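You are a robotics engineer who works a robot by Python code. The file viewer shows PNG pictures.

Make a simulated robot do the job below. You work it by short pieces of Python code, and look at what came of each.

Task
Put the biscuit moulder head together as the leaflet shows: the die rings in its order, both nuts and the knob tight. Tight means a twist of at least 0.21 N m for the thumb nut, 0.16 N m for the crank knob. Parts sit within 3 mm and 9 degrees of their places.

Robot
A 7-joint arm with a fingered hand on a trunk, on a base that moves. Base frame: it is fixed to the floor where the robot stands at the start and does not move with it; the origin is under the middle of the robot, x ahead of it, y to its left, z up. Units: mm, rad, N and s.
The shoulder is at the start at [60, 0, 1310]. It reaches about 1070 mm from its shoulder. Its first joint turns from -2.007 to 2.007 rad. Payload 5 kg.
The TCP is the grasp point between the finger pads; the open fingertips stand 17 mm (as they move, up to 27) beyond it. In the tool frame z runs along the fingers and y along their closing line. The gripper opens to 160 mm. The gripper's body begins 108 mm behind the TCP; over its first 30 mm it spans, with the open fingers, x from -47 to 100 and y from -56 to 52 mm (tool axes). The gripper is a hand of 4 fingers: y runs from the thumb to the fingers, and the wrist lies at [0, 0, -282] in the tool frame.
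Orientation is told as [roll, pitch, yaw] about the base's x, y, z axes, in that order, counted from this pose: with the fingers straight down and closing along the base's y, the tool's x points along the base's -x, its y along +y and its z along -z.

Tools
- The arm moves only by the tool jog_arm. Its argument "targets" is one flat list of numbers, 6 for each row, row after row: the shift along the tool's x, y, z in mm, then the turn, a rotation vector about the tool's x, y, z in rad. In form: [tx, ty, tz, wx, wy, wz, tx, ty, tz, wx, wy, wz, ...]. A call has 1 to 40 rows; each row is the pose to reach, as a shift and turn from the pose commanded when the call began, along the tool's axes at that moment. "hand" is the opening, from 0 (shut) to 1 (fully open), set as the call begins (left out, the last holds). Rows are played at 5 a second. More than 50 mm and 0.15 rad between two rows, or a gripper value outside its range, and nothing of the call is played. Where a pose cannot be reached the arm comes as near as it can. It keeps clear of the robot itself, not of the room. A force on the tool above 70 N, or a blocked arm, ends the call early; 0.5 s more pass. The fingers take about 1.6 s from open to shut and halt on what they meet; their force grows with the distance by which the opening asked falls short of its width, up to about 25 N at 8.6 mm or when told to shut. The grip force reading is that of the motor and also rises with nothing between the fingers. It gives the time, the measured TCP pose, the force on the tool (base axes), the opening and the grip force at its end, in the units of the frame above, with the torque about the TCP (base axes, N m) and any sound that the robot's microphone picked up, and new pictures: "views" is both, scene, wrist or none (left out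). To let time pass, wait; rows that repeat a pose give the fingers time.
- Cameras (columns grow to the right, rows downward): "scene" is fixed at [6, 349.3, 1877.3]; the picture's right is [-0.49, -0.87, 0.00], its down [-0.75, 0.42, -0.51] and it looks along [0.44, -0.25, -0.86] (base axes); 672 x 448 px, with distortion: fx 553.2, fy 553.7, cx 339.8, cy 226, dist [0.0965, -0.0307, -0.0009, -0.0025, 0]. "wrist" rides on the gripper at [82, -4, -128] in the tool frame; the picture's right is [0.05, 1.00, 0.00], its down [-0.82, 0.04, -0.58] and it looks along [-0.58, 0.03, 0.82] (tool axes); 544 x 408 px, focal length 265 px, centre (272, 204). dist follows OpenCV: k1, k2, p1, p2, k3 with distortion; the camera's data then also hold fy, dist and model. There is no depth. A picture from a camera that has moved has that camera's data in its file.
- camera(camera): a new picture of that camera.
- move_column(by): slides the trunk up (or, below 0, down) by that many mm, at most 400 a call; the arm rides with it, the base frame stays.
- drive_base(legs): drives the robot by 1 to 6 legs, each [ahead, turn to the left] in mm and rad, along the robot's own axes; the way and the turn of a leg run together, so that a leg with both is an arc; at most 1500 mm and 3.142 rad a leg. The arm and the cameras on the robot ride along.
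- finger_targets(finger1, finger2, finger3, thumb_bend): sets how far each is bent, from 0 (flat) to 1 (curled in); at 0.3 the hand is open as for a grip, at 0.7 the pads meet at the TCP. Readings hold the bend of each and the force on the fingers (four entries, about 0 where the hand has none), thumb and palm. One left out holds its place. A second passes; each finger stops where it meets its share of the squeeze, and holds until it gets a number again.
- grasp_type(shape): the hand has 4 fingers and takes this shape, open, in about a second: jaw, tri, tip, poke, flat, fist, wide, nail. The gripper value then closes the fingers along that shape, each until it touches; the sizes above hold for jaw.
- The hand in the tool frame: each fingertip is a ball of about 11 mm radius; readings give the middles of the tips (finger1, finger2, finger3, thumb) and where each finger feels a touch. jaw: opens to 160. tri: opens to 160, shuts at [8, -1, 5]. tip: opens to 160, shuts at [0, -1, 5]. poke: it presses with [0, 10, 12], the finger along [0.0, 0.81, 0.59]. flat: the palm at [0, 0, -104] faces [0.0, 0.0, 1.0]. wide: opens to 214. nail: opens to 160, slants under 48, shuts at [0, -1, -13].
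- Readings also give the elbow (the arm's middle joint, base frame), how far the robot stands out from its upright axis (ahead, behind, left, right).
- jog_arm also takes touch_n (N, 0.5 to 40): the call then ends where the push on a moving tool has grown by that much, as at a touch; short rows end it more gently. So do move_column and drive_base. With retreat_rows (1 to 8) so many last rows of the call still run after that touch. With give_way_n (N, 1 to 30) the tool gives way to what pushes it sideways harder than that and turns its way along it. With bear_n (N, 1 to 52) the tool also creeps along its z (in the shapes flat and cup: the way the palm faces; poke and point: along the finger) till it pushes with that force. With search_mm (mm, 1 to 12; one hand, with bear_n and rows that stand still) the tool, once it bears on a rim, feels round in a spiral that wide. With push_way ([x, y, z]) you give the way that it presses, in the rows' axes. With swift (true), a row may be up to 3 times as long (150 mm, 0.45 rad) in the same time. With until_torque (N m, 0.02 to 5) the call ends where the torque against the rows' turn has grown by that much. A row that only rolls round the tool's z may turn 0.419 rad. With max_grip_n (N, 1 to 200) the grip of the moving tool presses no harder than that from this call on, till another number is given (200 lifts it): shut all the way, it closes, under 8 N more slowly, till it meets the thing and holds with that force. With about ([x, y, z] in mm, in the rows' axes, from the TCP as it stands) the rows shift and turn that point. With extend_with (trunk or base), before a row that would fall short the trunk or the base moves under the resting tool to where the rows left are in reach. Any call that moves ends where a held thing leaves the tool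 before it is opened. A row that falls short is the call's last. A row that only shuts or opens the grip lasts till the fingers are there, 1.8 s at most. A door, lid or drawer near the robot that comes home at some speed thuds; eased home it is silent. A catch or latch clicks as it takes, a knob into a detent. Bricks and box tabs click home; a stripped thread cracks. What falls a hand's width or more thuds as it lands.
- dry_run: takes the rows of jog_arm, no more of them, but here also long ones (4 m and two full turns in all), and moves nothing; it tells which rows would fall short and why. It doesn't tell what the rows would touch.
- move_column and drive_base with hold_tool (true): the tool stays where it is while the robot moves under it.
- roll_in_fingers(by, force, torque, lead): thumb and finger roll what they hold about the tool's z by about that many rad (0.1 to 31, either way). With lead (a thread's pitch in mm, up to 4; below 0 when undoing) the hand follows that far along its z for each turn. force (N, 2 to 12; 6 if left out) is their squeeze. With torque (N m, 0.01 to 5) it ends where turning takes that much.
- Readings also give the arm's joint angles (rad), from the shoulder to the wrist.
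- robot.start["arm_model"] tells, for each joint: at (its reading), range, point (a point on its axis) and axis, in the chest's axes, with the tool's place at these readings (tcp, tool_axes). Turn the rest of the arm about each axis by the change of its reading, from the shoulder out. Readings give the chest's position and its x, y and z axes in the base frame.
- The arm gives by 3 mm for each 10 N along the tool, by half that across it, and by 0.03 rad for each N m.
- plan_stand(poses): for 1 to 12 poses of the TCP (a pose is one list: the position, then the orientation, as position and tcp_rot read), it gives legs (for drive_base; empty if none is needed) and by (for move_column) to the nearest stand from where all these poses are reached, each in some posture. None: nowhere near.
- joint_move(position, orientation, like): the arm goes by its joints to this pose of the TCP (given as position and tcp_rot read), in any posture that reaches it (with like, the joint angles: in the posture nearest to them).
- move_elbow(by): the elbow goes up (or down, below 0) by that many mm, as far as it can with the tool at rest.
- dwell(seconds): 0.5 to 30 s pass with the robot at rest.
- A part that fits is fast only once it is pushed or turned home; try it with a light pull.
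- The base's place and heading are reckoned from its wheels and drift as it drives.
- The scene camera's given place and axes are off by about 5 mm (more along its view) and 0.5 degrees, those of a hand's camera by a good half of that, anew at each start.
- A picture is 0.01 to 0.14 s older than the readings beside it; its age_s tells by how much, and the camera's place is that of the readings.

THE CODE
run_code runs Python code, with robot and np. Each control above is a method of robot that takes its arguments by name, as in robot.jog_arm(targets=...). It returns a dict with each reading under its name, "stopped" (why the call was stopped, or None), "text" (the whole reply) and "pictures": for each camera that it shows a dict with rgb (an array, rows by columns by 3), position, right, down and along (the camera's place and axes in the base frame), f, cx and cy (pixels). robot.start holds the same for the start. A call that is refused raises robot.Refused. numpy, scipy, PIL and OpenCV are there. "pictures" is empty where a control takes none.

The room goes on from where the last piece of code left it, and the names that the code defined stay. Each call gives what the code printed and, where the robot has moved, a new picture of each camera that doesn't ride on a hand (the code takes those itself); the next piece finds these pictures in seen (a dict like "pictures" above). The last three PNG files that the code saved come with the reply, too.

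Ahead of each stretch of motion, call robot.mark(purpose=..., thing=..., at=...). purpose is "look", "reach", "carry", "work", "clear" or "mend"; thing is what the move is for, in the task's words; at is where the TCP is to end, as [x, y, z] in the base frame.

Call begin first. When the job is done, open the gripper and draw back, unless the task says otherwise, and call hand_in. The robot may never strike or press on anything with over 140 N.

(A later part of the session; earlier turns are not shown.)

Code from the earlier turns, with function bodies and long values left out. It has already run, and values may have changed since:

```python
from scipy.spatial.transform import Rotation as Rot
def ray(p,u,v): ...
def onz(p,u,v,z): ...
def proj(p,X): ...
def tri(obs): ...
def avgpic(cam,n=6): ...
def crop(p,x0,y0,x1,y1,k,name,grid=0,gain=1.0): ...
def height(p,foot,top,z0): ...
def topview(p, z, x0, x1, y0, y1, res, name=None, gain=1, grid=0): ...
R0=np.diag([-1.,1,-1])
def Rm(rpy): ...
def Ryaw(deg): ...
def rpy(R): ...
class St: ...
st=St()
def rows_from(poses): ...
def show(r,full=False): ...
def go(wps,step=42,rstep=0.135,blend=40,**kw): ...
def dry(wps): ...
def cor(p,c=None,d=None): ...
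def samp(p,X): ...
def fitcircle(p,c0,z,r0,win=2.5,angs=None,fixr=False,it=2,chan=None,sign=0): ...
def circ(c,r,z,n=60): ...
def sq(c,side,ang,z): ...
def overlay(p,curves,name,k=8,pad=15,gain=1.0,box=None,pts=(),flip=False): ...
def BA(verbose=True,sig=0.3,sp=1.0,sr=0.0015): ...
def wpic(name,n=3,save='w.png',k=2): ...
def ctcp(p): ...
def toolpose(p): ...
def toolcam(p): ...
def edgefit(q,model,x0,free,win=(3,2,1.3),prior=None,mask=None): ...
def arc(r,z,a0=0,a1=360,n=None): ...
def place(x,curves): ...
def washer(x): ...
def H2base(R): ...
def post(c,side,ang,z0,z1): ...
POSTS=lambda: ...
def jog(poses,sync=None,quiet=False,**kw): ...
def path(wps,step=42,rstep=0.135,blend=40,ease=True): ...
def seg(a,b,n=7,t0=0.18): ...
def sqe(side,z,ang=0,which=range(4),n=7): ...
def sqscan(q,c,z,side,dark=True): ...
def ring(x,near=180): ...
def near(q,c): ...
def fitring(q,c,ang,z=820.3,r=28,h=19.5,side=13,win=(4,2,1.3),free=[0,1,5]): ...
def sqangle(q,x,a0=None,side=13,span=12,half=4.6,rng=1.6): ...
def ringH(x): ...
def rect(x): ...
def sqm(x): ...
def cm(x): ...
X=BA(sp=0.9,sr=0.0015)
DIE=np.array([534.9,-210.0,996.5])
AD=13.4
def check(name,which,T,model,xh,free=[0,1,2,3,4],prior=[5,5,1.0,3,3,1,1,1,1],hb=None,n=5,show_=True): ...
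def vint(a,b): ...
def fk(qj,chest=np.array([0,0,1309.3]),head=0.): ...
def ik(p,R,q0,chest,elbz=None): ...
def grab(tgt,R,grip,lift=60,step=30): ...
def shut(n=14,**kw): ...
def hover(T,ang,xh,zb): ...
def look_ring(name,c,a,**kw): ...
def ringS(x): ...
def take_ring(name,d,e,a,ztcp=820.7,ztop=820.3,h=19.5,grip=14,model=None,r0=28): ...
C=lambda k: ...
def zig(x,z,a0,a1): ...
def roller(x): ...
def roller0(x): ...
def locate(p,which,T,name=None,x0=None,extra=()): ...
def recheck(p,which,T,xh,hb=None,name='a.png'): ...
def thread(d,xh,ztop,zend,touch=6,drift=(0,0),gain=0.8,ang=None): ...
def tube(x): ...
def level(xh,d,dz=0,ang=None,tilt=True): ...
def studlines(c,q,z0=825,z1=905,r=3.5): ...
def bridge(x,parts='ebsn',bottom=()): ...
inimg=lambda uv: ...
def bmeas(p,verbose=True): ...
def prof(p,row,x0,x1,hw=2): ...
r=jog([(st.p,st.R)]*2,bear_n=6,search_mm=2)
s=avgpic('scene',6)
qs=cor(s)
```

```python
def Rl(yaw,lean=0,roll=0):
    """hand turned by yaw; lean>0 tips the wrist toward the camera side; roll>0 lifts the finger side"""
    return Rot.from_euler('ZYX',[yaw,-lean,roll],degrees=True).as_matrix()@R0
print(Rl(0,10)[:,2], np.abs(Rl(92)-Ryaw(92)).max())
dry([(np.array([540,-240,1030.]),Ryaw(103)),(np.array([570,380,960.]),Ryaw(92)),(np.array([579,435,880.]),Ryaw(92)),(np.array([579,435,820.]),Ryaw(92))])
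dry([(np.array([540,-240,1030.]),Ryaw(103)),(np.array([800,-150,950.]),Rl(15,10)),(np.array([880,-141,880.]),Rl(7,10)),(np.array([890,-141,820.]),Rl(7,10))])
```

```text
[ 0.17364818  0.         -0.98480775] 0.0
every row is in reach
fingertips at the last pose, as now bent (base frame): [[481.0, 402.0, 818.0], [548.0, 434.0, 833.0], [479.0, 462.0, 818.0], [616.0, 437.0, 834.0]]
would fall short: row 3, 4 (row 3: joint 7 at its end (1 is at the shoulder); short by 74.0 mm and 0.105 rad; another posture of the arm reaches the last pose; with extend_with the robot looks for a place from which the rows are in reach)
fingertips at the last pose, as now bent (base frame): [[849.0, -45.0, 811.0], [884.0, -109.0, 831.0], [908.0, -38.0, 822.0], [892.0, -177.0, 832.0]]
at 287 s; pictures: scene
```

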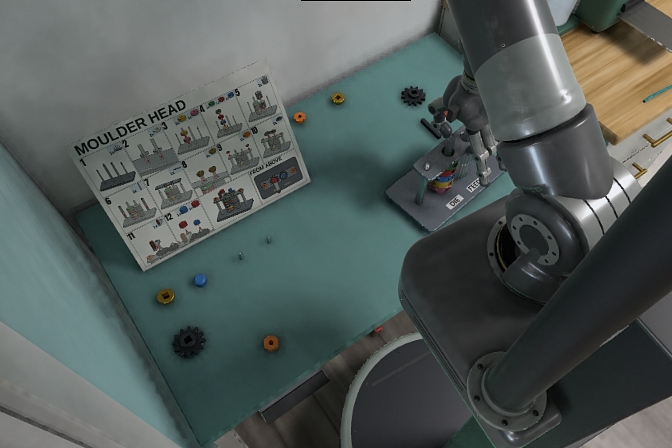

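```python
robot.mark(purpose='clear',thing='bridge plate',at=[540,-240,1020])
r=robot.grasp_type(shape='tip'); st.r=r; show(r)
robot.mark(purpose='reach',thing='brass bush',at=[580,435,821])
r=go([(np.array([540,-236,1025.]),Ryaw(103)),(np.array([560,60,1020.]),Ryaw(97)),(np.array([578,400,930.]),Ryaw(92)),(np.array([580,432,868.]),Ryaw(92))],hand=0.36)
p=wpic('u1',4)
```

```text
t 287.9 pos [539.4, -238.5, 938.6] rpy(deg) [ -0.1  -0.2 103.3] F [0.0, -0.1, -0.4] M [-0.07, -0.07, 0.03] w 159.9 gf 0.0 stop None
t 292.6 pos [578.9, 434.0, 869.1] rpy(deg) [ 0.  -0.3 92.2] F [-0.2, 0.1, -0.5] M [0.01, -0.01, -0.02] w 58.1 gf 0.2 stop None
   joints allow a turn about the tool's z of: [0.175, -6.283]
at 293 s; pictures: scene, w.png
```

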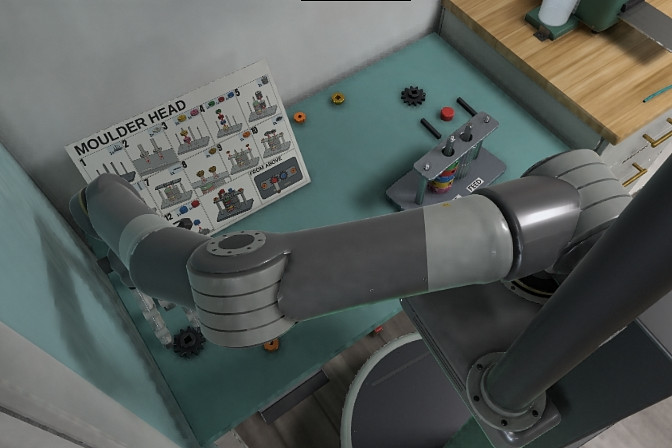

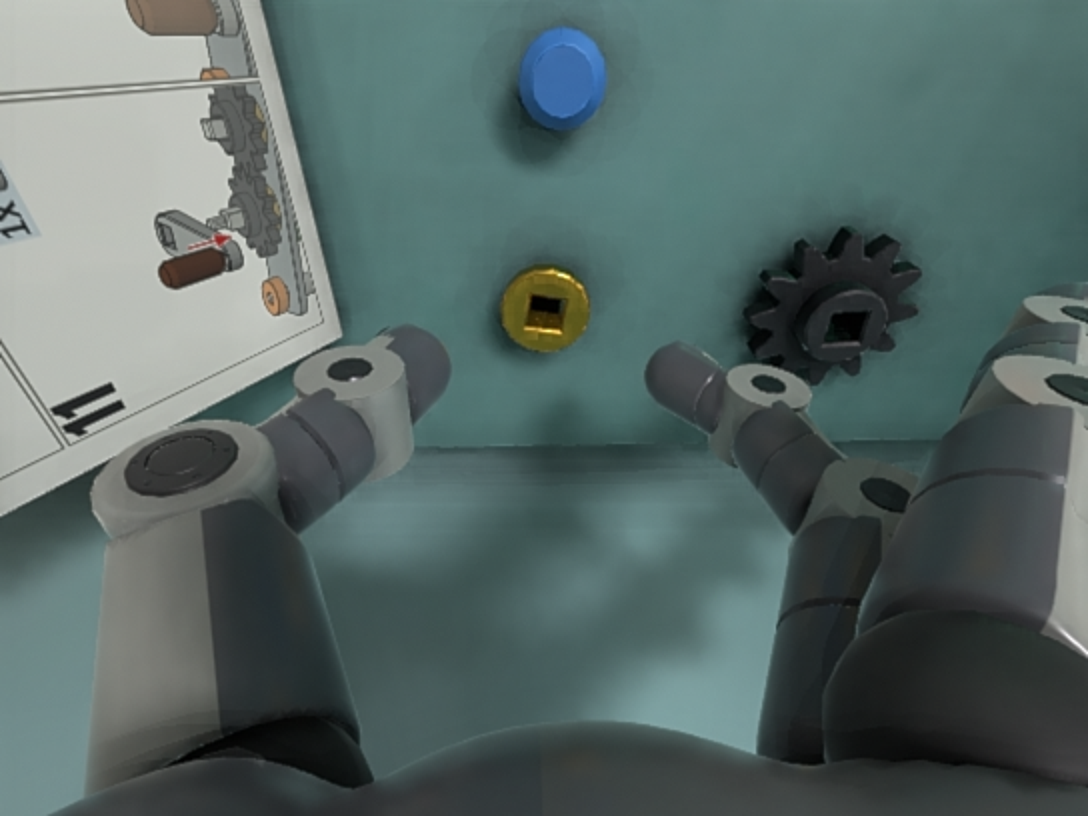

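```python
q=cor(p);tp,Rp=toolpose(p); print(tp-st.p)
# heights by triangulation with the scene picture
c1,r1,g1,_=fitcircle(q,onz(q,272.5,154.5,813.5),813.5,17); print('bush',c1,r1,g1)
c2,r2,g2,_=fitcircle(qs,[578.6,434.7],813.5,17); print('bush scene',c2,r2,g2)
sc=sqscan(q,c1,813.5,13);print(sc)
print('gear hub',sqscan(q,onz(q,424,164,818.7),818.7,13))
crop(p,240,120,305,185,14,'a.png',5,1.5)
crop(p,365,105,465,200,10,'b.png',5,2.2)
crop(p,250,5,315,75,12,'c.png',5,1.3)
```

```text
[-0.74951331  0.35772679 -0.90605466]
bush [580.25966    434.56594008] 16.546276977257484 0.8666666666666667
bush scene [580.48839707 435.37879475] 16.694421015658406 0.6444444444444445
[  0.85  -4.   580.21 436.02]
gear hub [  0.89   8.   469.63 429.12]
at 293 s; pictures: a.png, b.png, c.png
```

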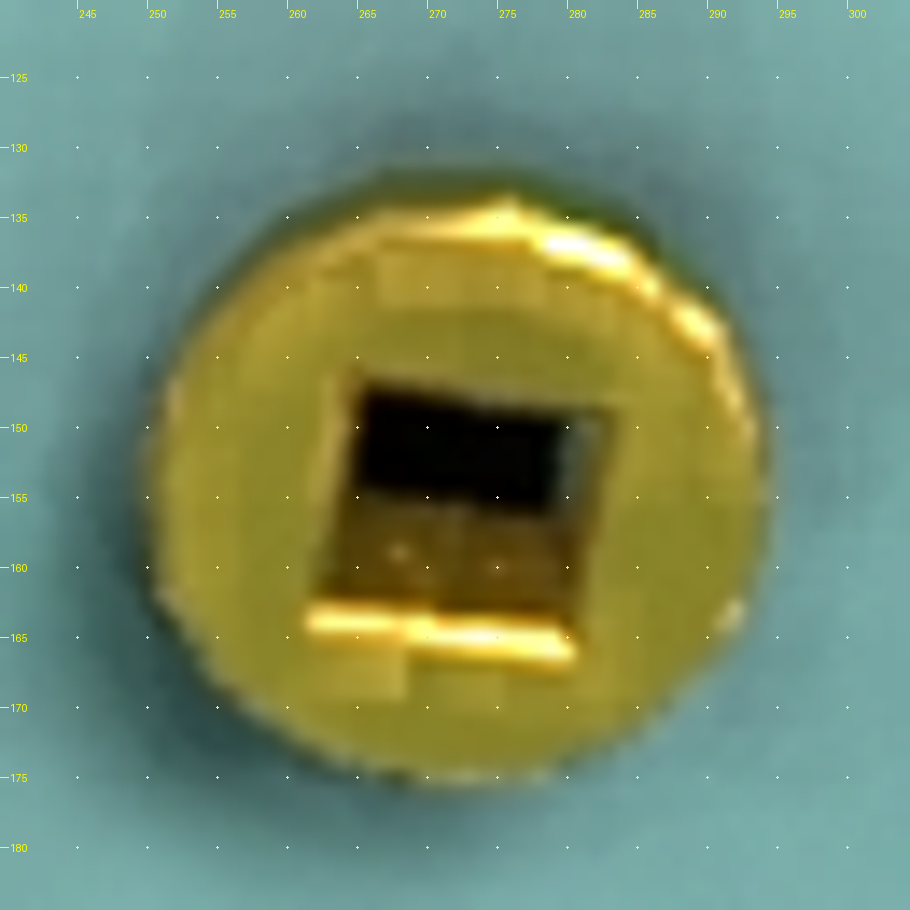

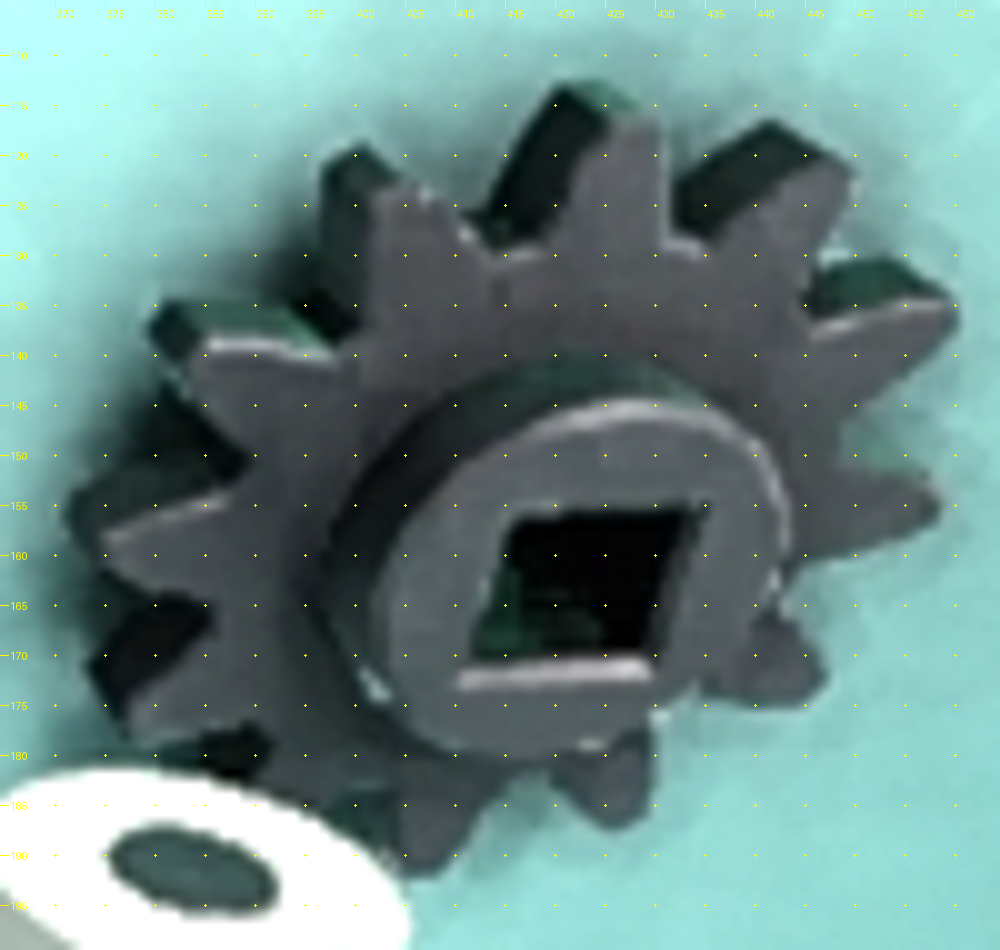

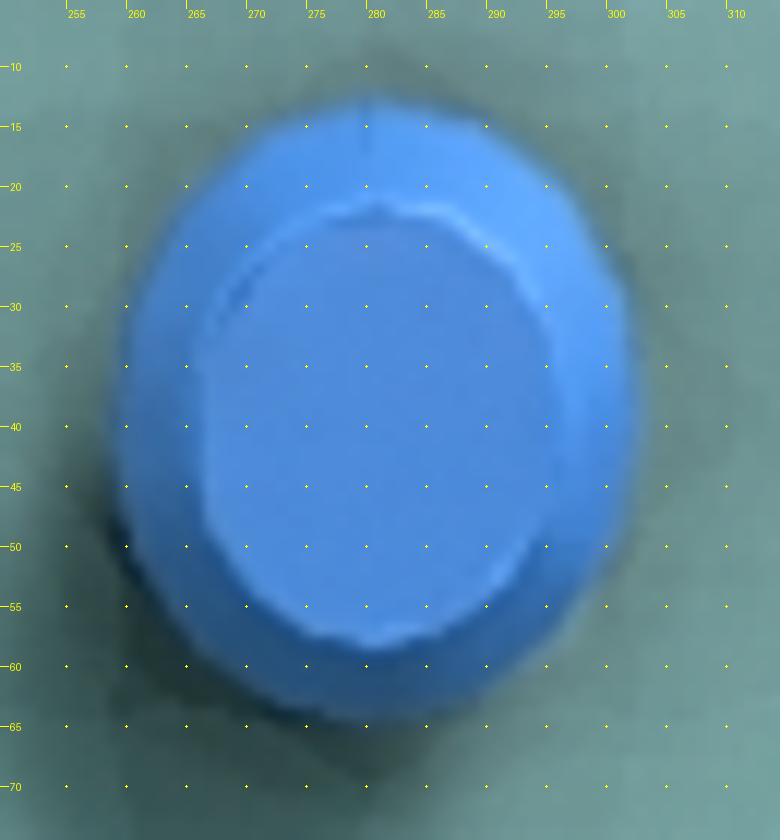

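```python
def bush(x):
    r=x[6];a=180-x[5]
    return place(x,[arc(r,-0.8,a+112,a+248,35),arc(r,-4.0,a-60,a+60,29)])
xp,inf=edgefit(q,lambda x:place(x,[arc(x[6],-0.8,0,180,37),arc(x[6],-4.0,190,350,33)]),[580.3,435,813.5,0,0,0,16.5,13,13.5],[0,1,6]);xp[5]=-4.5;an=sqangle(q,xp);print(xp.round(2),inf,an)
X['gearB']=np.array([469.6,429.1,818.7]);X['cap']=onz(q,281,39.7,818);print(X['cap'])
d=np.r_[xp[:2]-(tp+Rp@[0,-1,0])[:2],0];print(d)
r=go([(np.r_[(st.p+d)[:2],845],st.R),(np.r_[(st.p+d)[:2],821.0],st.R)],step=20,hand=0.3)
r=shut(7)
p=wpic('u2',5);q=toolcam(p)
xh,inf=edgefit(q,bush,[0,-1,813.5-toolpose(p)[0][2],0,0,-6.7,xp[6],13,13.5],[0,1,2],prior=[5,5,1.5,1,1,1,1,1,1],win=(4,2,1.3));an=sqangle(q,xh,-6.7);print(xh.round(2),inf,an)
xh[5]=an[0];overlay(q,bush(xh)+place(xh,sqe(13,0)),'a.png',k=10)
```

```text
[580.15 435.49 813.5    0.     0.    -4.5   16.23  13.    13.5 ] {'n': 70, 'N': 70, 'good': 0.91, 'rms': 0.37} (np.float64(-3.5), [-9.5, -2.5, -2.5, -3.0])
[581.79821748 360.51634991 818.        ]
[-0.09675082  3.09949819  0.        ]
t 294.0 pos [580.5, 434.4, 820.8] rpy(deg) [ 0.  -0.3 92.2] F [0.5, 0.4, -0.2] M [0.02, 0.01, 0.01] w 47.0 gf 0.1 stop None
   joints allow a turn about the tool's z of: [0.0, -6.283]
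t 295.5 pos [580.4, 434.4, 820.9] rpy(deg) [-0.1 -0.3 92.2] F [-0.7, 0.3, 0.3] M [0.02, -0.02, 0.01] w 29.3 gf 7.1 stop None
   mean force: [0.04, -0.19, -0.12] | touch: [-, [-0.9, 15.8, 6.4], -, [1.5, -17.7, 7.0]] | joints allow a turn about the tool's z of: [0.0, -6.283]
[[30.8, 112.1, -4.1], [-0.5, 24.2, 6.3], [-30.4, 114.4, -7.1], [0.4, -28.4, 3.6]] [0.1, 5.8, 0.1, 0.1, 5.5, 0.0]
[ 1.59 -0.92 -8.15  0.    0.   -6.7  16.23 13.   13.5 ] {'n': 64, 'N': 64, 'good': 0.7, 'rms': 0.54} (np.float64(-4.7), [-4.2, -4.2, -4.7, -10.7])
at 295 s; pictures: scene, w.png, a.png
```

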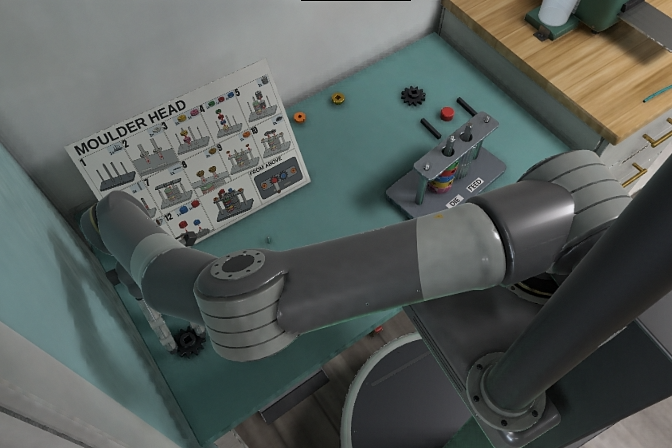

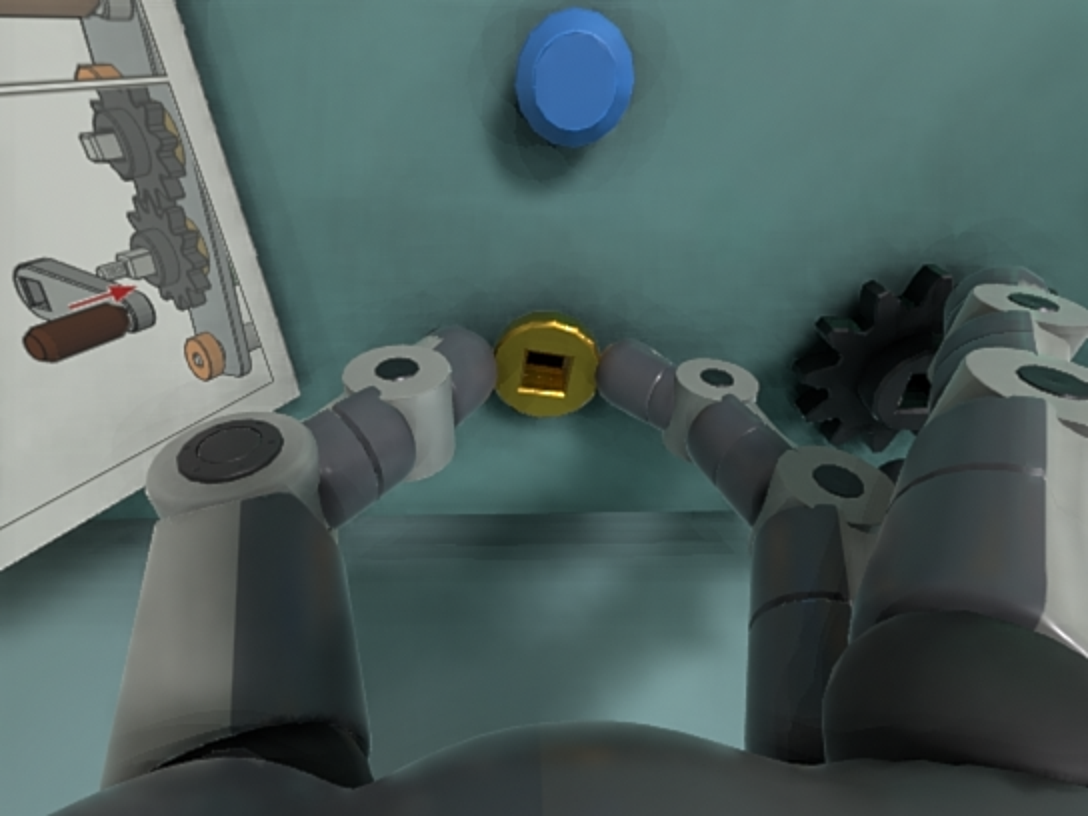

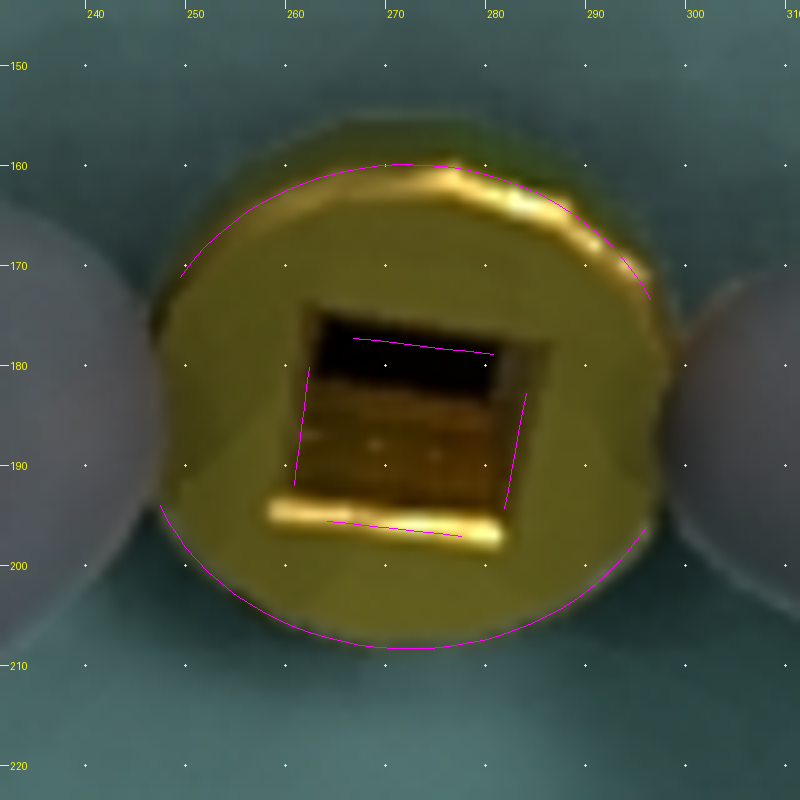

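```python
def bush(x):
    r=x[6];a=180-x[5]
    return place(x,[arc(r,-1.0,a+112,a+248,35),arc(r,-1.0,a-60,a+60,29)])
xh,inf=edgefit(q,bush,[0.8,-1,-7.5,0,0,-4.7,16.4,13,13.5],[0,1,6],win=(2,1.3,1));print(xh.round(2),inf)
overlay(q,bush(xh)+place(xh,sqe(13,-0.8))+place(xh,[arc(16.4,-6,120,240)]),'b.png',k=10)
tgt,R=hover(DIE,AD,xh,1003);print(tgt,np.degrees(rpy(R)))
robot.mark(purpose='carry',thing='brass bush',at=[float(round(tgt[0])),float(round(tgt[1])),958])
r=go([(np.array([580,428,880.]),Ryaw(93)),(np.array([565,200,1000.]),Ryaw(98)),(np.array([545,-60,1040.]),Ryaw(104)),(np.r_[tgt[:2],1036],R),(tgt,R)],max_grip_n=10)
p=wpic('u3',5)
```

```text
[ 0.49 -1.04 -7.5   0.    0.   -4.7  16.81 13.   13.5 ] {'n': 64, 'N': 64, 'good': 0.83, 'rms': 0.4}
[ 534.06548159 -210.792139   1024.        ] [  0.    0.  108.1]
t 296.5 pos [581.6, 429.0, 854.5] rpy(deg) [-0.2 -0.3 92.5] F [0.3, -0.6, 0.1] M [0.0, -0.03, 0.02] w 10.3 gf 0.1 stop stopped in row 3: the held thing left the tool; the commanded pose is now the measured one
   joints allow a turn about the tool's z of: [0.175, -6.283] | stopped in row 3: the held thing left the tool; the commanded pose is now the measured one
at 297 s; pictures: scene, b.png, w.png
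```

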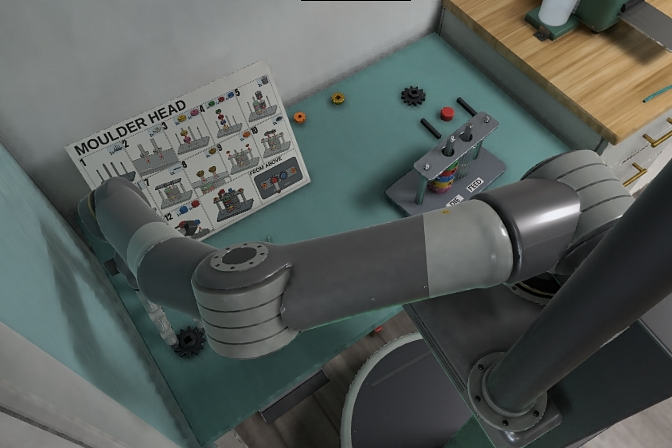

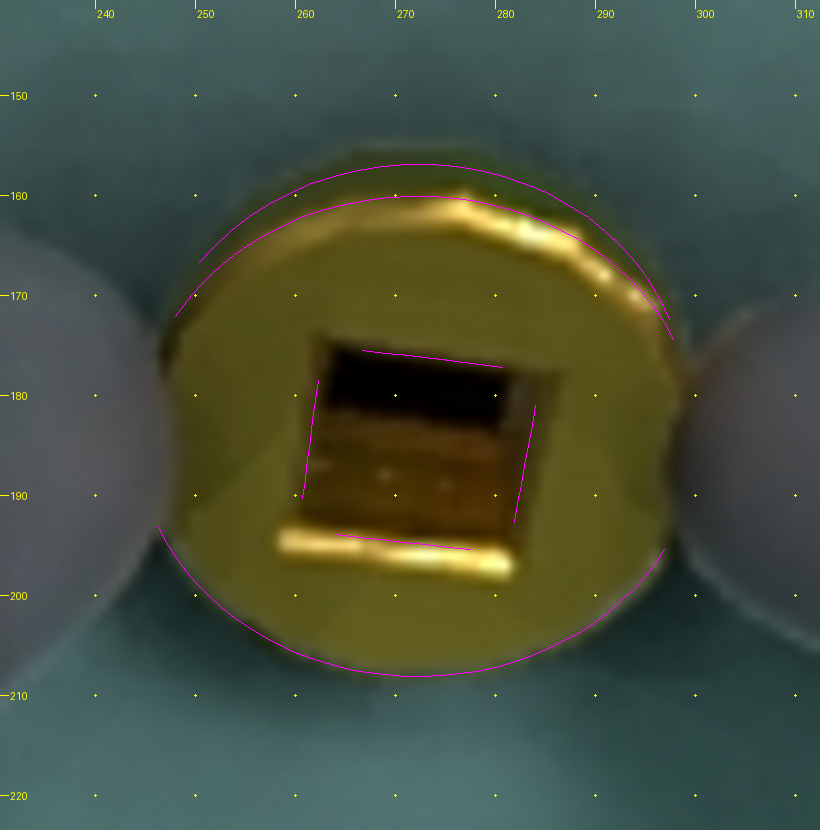

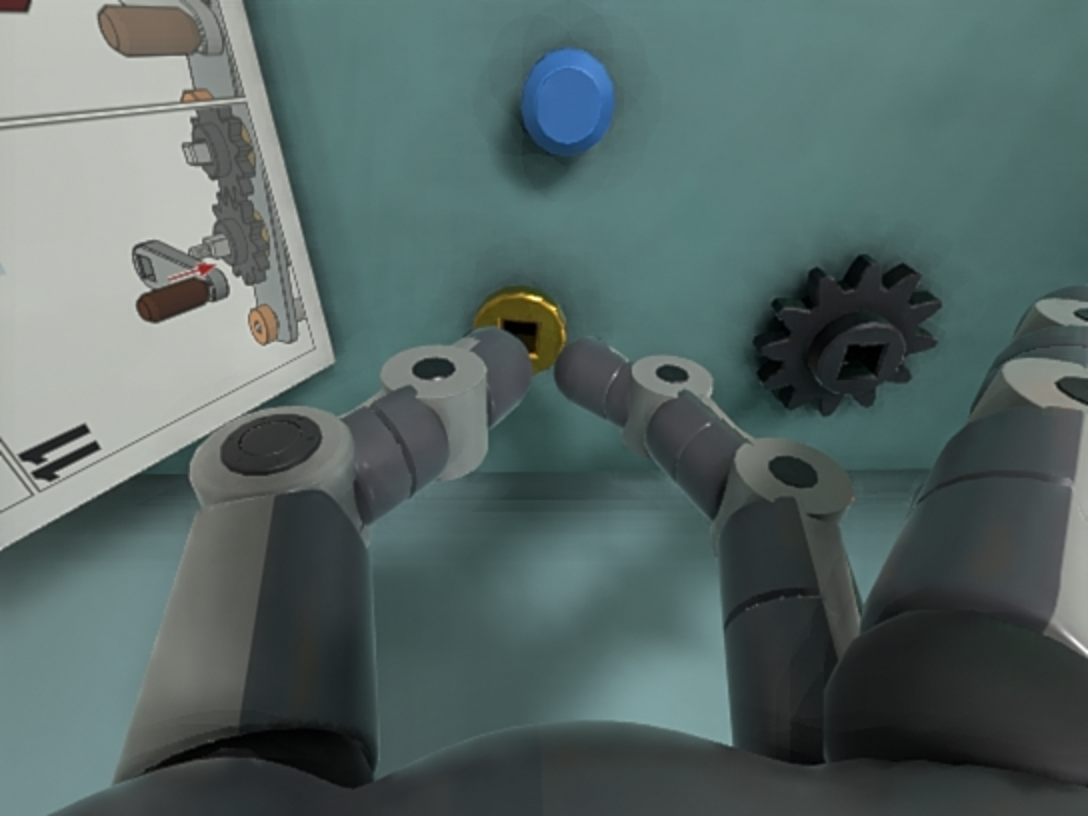

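```python
q=cor(p);print('leaflet corner',onz(q,167,183,801).round(0)); cB=onz(q,260,168,813.5);print('bush',cB.round(1))
robot.mark(purpose='mend',thing='brass bush',at=[float(round(cB[0])),float(round(cB[1])),810])
st.R=Ryaw(92.5)
r=go([(np.array([562,428,878.]),Rl(95,0,2))])
r=robot.grasp_type(shape='nail'); st.r=r; show(r)
r=jog([(st.p+[0,1,-1],st.R),(st.p+[2,2,-4],st.R),(st.p+[6,3,-9],st.R),(st.p+[14,4,-16],st.R),(np.r_[cB[:2]+[-3,-1],852],st.R),(np.r_[cB[:2]+[-1,-0.5],845],st.R),(np.r_[cB[:2]+[-1,-0.5],843],st.R)],hand=0.26)
p=wpic('u4',4);print(r['fingertips'])
```

```text
leaflet corner [661. 462. 801.]
bush [589.  434.6 813.5]
t 297.8 pos [561.6, 428.1, 876.3] rpy(deg) [ 1.7 -0.5 94.8] F [0.6, 0.5, 0.6] M [0.0, -0.02, -0.01] w 0.2 gf 10.1 stop None
   joints allow a turn about the tool's z of: [0.175, -6.283]
t 298.7 pos [561.9, 428.2, 876.1] rpy(deg) [ 1.7 -0.5 94.8] F [0.3, 0.3, 0.1] M [0.0, 0.02, 0.01] w 158.9 gf 0.0 stop None
t 300.6 pos [590.0, 433.3, 842.4] rpy(deg) [ 1.7 -0.5 94.8] F [0.6, -0.1, -0.3] M [0.01, 0.02, 0.02] w 56.4 gf 0.0 stop None
   joints allow a turn about the tool's z of: [0.175, -6.283]
[[30.3, 123.9, -15.0], [-0.1, 32.2, -10.9], [-30.1, 124.6, -14.9], [-0.5, -49.0, 3.3]]
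at 301 s; pictures: scene, w.png
```

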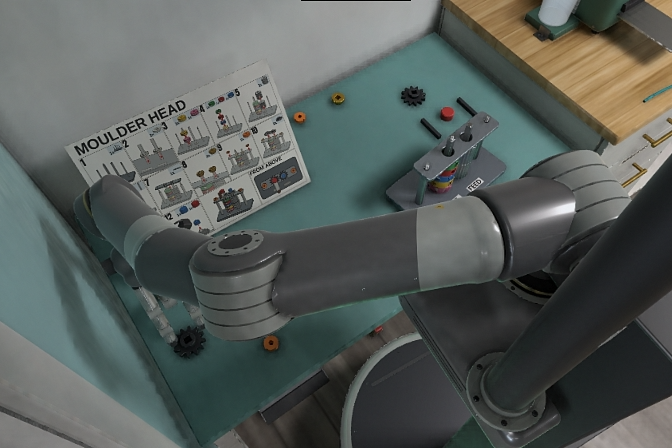

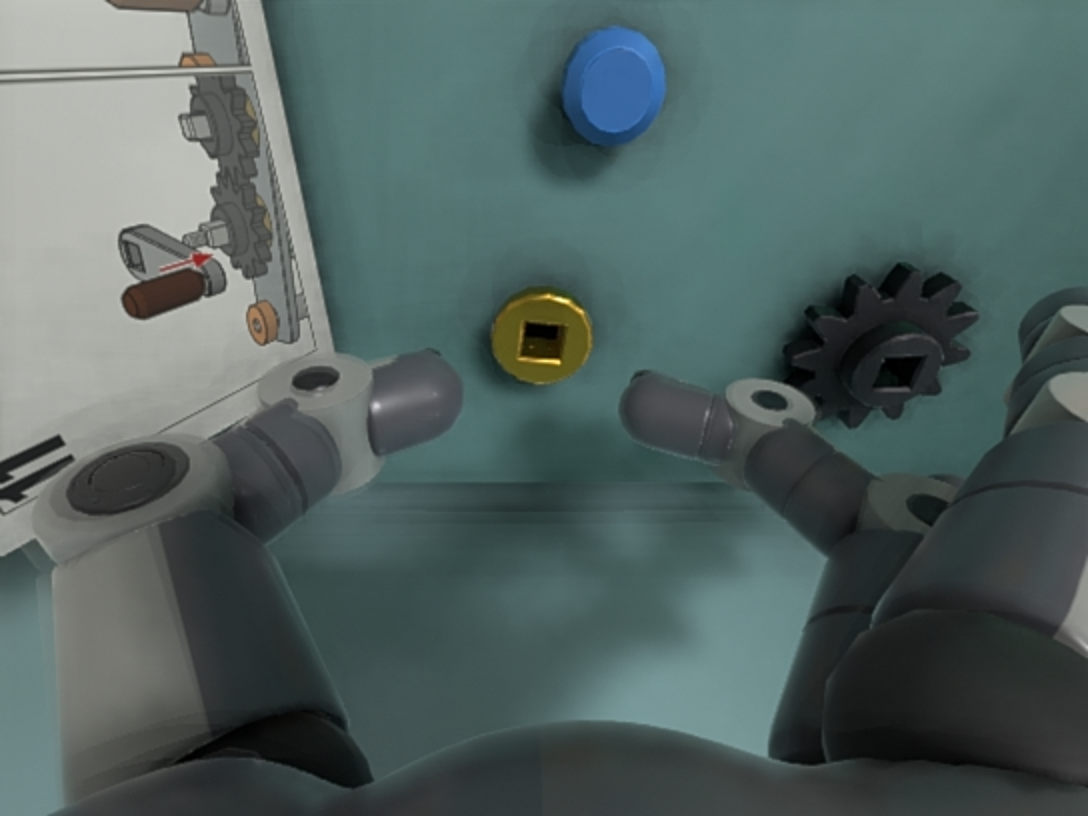

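```python
p=wpic('u4',4,save=None);q=cor(p);tp,Rp=toolpose(p);qt=toolcam(p)
for uv in [(63,239),(16,258),(30,281),(157,190),(129,197)]:
    o,rr=ray(qt,*uv); print(uv,(o+rr*(-13-o[0])/rr[0]).round(0))
xp,inf=edgefit(q,lambda x:place(x,[arc(x[6],-1,0,360,73)]),[589,434.6,813.5,0,0,0,16.7,13,13.5],[0,1,6]);sc=sqscan(q,xp,813.5,13);xp[5]=sc[1];an=sqangle(q,xp);print(xp.round(2),inf,sc,an)
d=np.r_[xp[:2]-(tp+Rp@[0,-1.5,0])[:2],0];print(d,tp-st.p)
overlay(q,place(xp,[arc(xp[6],-1,0,360,73)]+sqe(13,-0.8)),'a.png',k=10)
```

```text
(63, 239) [-13. -77.  57.]
(16, 258) [-13. -87.  67.]
(30, 281) [-13. -76.  76.]
(157, 190) [-13. -56.  22.]
(129, 197) [-13. -66.  29.]
[591.19 435.28 813.5    0.     0.    -2.    16.72  13.    13.5 ] {'n': 73, 'N': 73, 'good': 0.88, 'rms': 0.38} [  0.86  -2.   590.89 434.98] (np.float64(1.0), [-1.5, 3.5, 0.5, 1.5])
[-0.12425632  0.97492174  0.        ] [ 1.81451454  0.03333688 -1.92855606]
at 301 s; pictures: a.png
```

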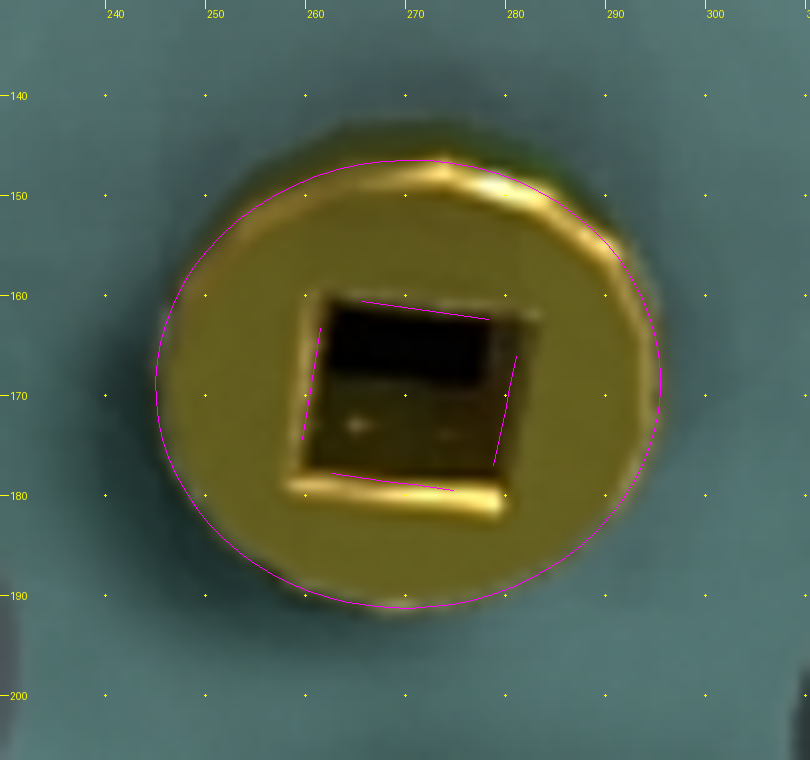

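```python
t=np.r_[(st.p+d)[:2],810.7]
r=go([(t,st.R)],step=16)
print(r['fingertips'])
r=shut(4)
p=wpic('u5',5);qt=toolcam(p)
xh,inf=edgefit(qt,bush,[0,-1.5,3.3,-2,0,-4,16.75,13,13.5],[0,1,2],prior=[5,5,1.5,1,1,1,1,1,1],win=(4,2,1.3));an=sqangle(qt,xh,-4);print(xh.round(2),inf,an)
xh[5]=an[0];overlay(qt,bush(xh)+place(xh,sqe(13,-0.8)),'a.png',k=10,pad=20)
```

```text
t 302.2 pos [590.0, 436.2, 809.8] rpy(deg) [ 1.7 -0.5 94.8] F [0.8, 0.0, -0.6] M [0.0, 0.0, -0.01] w 39.8 gf 0.0 stop None
   joints allow a turn about the tool's z of: [0.175, -6.283]
[[29.7, 126.1, -15.5], [-0.2, 31.1, -12.1], [-30.1, 124.6, -14.9], [0.2, -32.6, -14.1]]
t 303.8 pos [589.8, 436.0, 810.2] rpy(deg) [ 1.7 -0.5 94.8] F [-0.4, 0.4, 0.3] M [0.03, 0.02, -0.01] w 25.4 gf 4.3 stop None
   mean force: [-0.36, 0.02, 0.59] | touch: [-, [-1.2, 15.4, -3.2], [-29.5, 112.5, 4.0], [1.1, -18.0, -3.5]] | joints allow a turn about the tool's z of: [0.175, -6.283]
[[29.9, 114.9, -7.4], [0.0, 22.6, -11.8], [-29.9, 113.5, -5.7], [-0.2, -27.4, -14.7]] [0.1, 3.5, 0.5, 0.1, 2.8, 0.0]
[-0.34 -1.74  4.26 -2.    0.   -4.   16.75 13.   13.5 ] {'n': 63, 'N': 64, 'good': 0.83, 'rms': 0.5} (np.float64(-3.5), [-3.5, -3.5, -2.5, -6.0])
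at 304 s; pictures: scene, w.png, a.png
```

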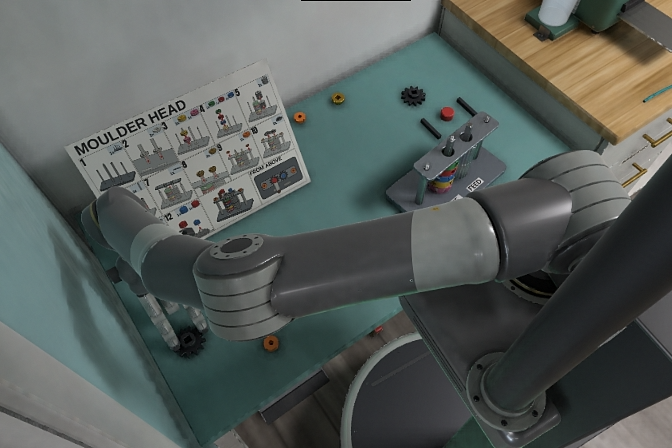

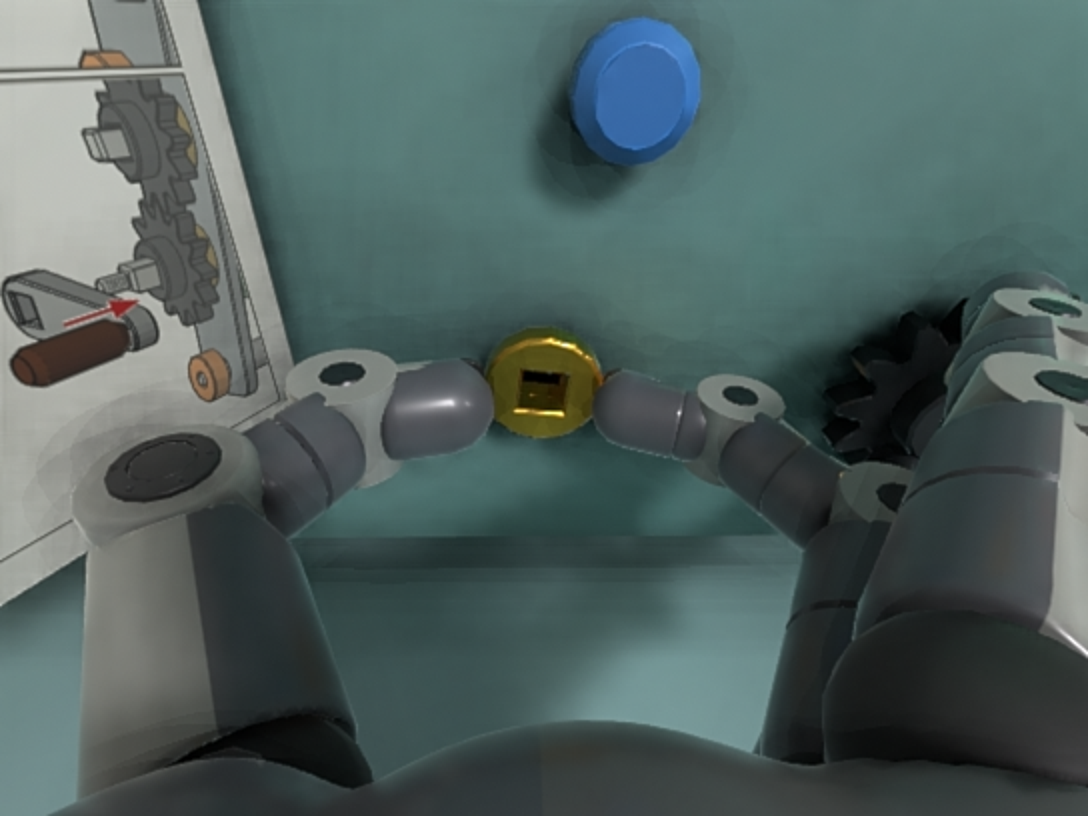

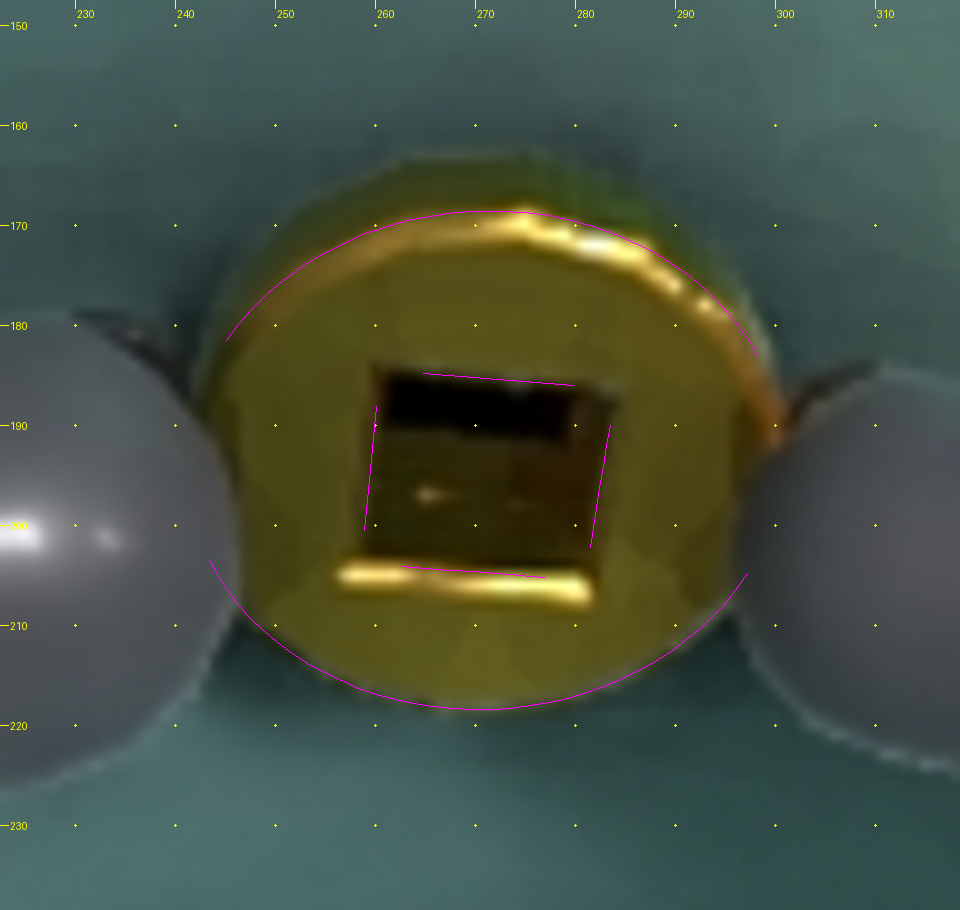

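```python
robot.mark(purpose='carry',thing='brass bush',at=[534,-211,948])
t=st.p.copy()
r=jog([(t+[0,0,z],st.R) for z in (1,2,3.5,6,9)])
print(r['fingertips'],r['finger forces'])
p=wpic('u6',4);qt=toolcam(p)
x,inf=edgefit(qt,bush,xh,[0,1,2,3,4],prior=[5,5,1.5,3,3,1,1,1,1],win=(4,2,1.3));print(x.round(2),inf)
overlay(qt,bush(x)+place(x,sqe(13,-0.8)),'a.png',k=10,pad=20)
```

```text
t 305.2 pos [588.9, 435.8, 817.7] rpy(deg) [ 1.7 -0.5 94.8] F [0.4, -0.5, -0.8] M [0.0, 0.0, 0.0] w 24.8 gf 4.1 stop None
   touch: [-, [-1.9, 14.4, -2.6], -, [2.5, -17.9, -3.6]] | joints allow a turn about the tool's z of: [0.175, -6.283]
[[30.3, 113.0, -5.1], [0.0, 22.5, -10.2], [-29.8, 105.5, -1.1], [-0.2, -27.4, -14.7]] [0.1, 3.2, 0.0, 0.0, 3.1, 0.0]
[ 0.66 -1.62  2.27 -0.88 -1.31 -3.5  16.75 13.   13.5 ] {'n': 63, 'N': 64, 'good': 0.87, 'rms': 0.47}
at 305 s; pictures: scene, w.png, a.png
```

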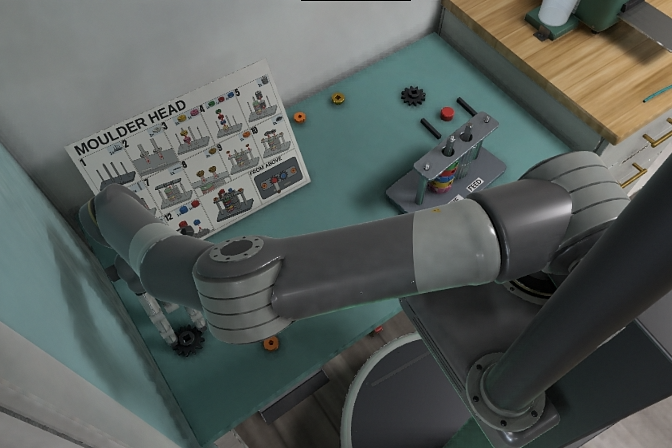

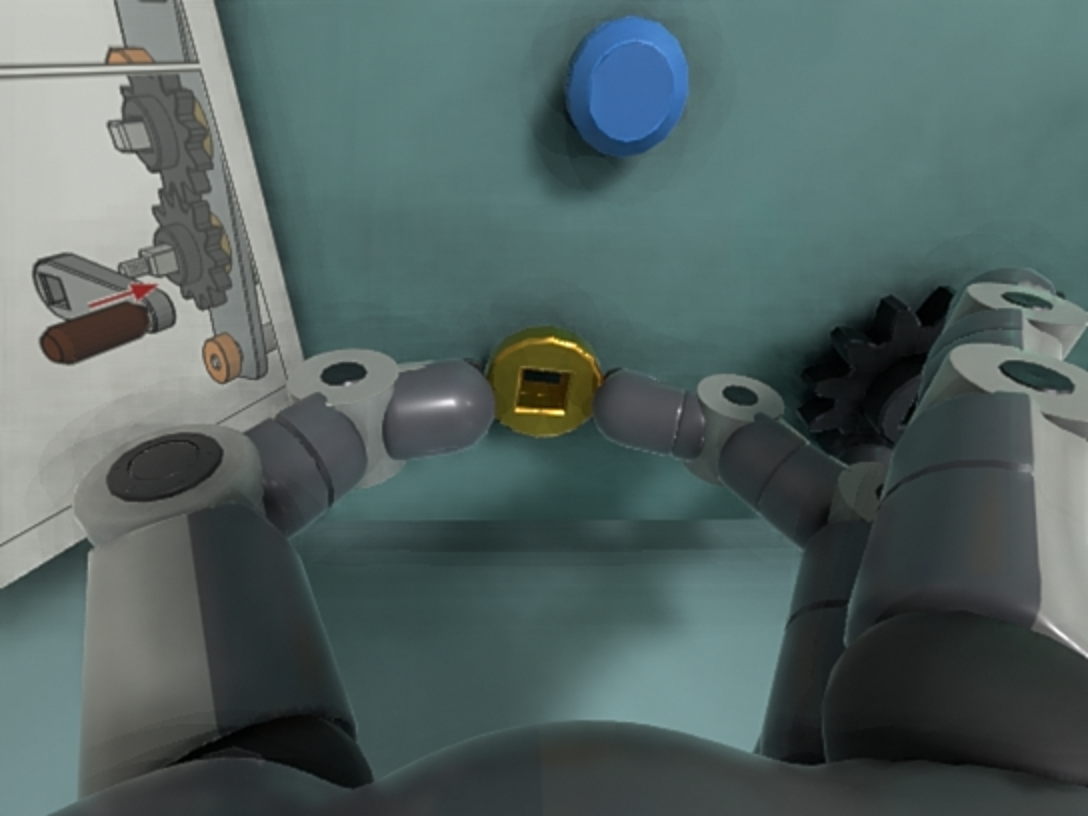

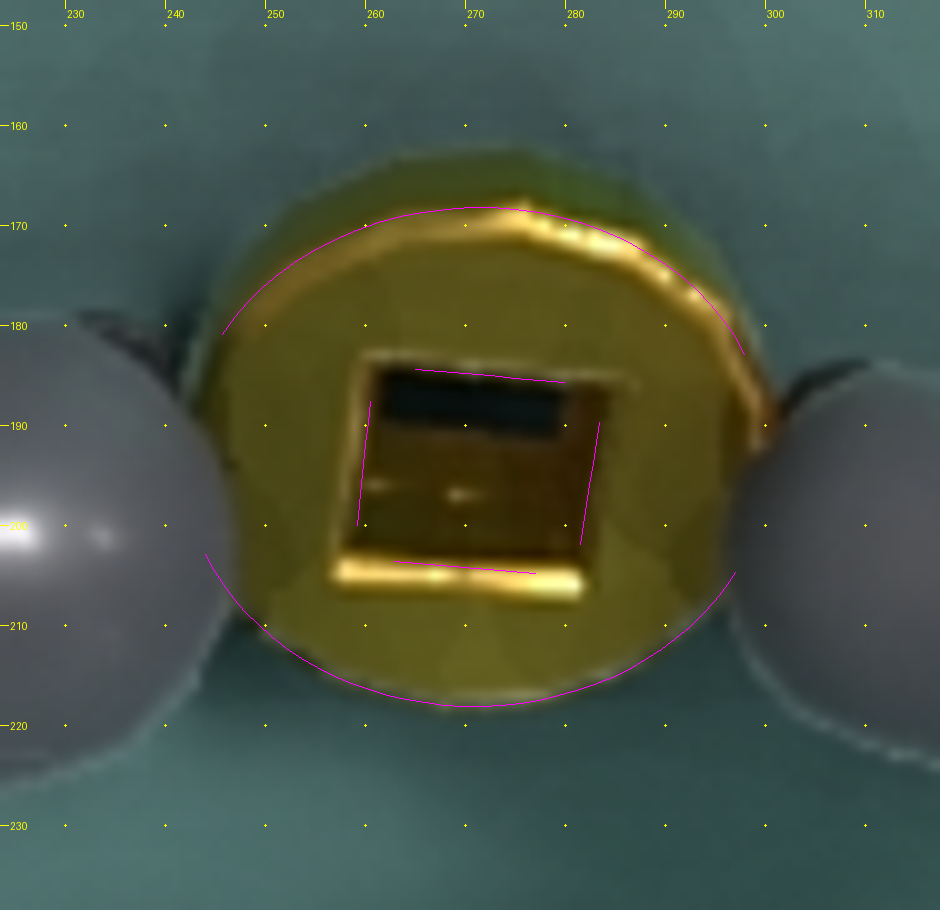

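```python
r=jog([(st.p+[0,0,2],st.R),(st.p+[0,0,4],st.R)],hand=0,max_grip_n=10)
print(r['fingertips'],r['finger forces'])
p=wpic('u7',4,save=None);qt=toolcam(p)
x,inf=edgefit(qt,bush,xh,[0,1,2,3,4],prior=[5,5,1.5,3,3,1,1,1,1],win=(4,2,1.3));print(x.round(2),inf)
overlay(qt,bush(x)+place(x,sqe(13,-0.8)),'a.png',k=10,pad=20)
```

```text
t 306.0 pos [589.2, 435.4, 821.8] rpy(deg) [ 1.7 -0.5 94.8] F [-0.4, -0.6, -1.3] M [0.03, -0.02, -0.01] w 23.8 gf 9.9 stop None
   touch: [-, [-2.1, 14.4, -2.4], -, [1.9, -18.5, -2.1]] | joints allow a turn about the tool's z of: [0.175, -6.283]
[[29.9, 106.4, -0.3], [-0.5, 20.7, -11.9], [-30.9, 97.6, 3.8], [-0.1, -27.4, -12.3]] [0.0, 8.3, 0.1, 0.1, 8.4, 0.0]
[-0.48 -2.78  3.82  1.91  0.09 -3.5  16.75 13.   13.5 ] {'n': 62, 'N': 64, 'good': 0.81, 'rms': 0.47}
at 306 s; pictures: scene, a.png
```

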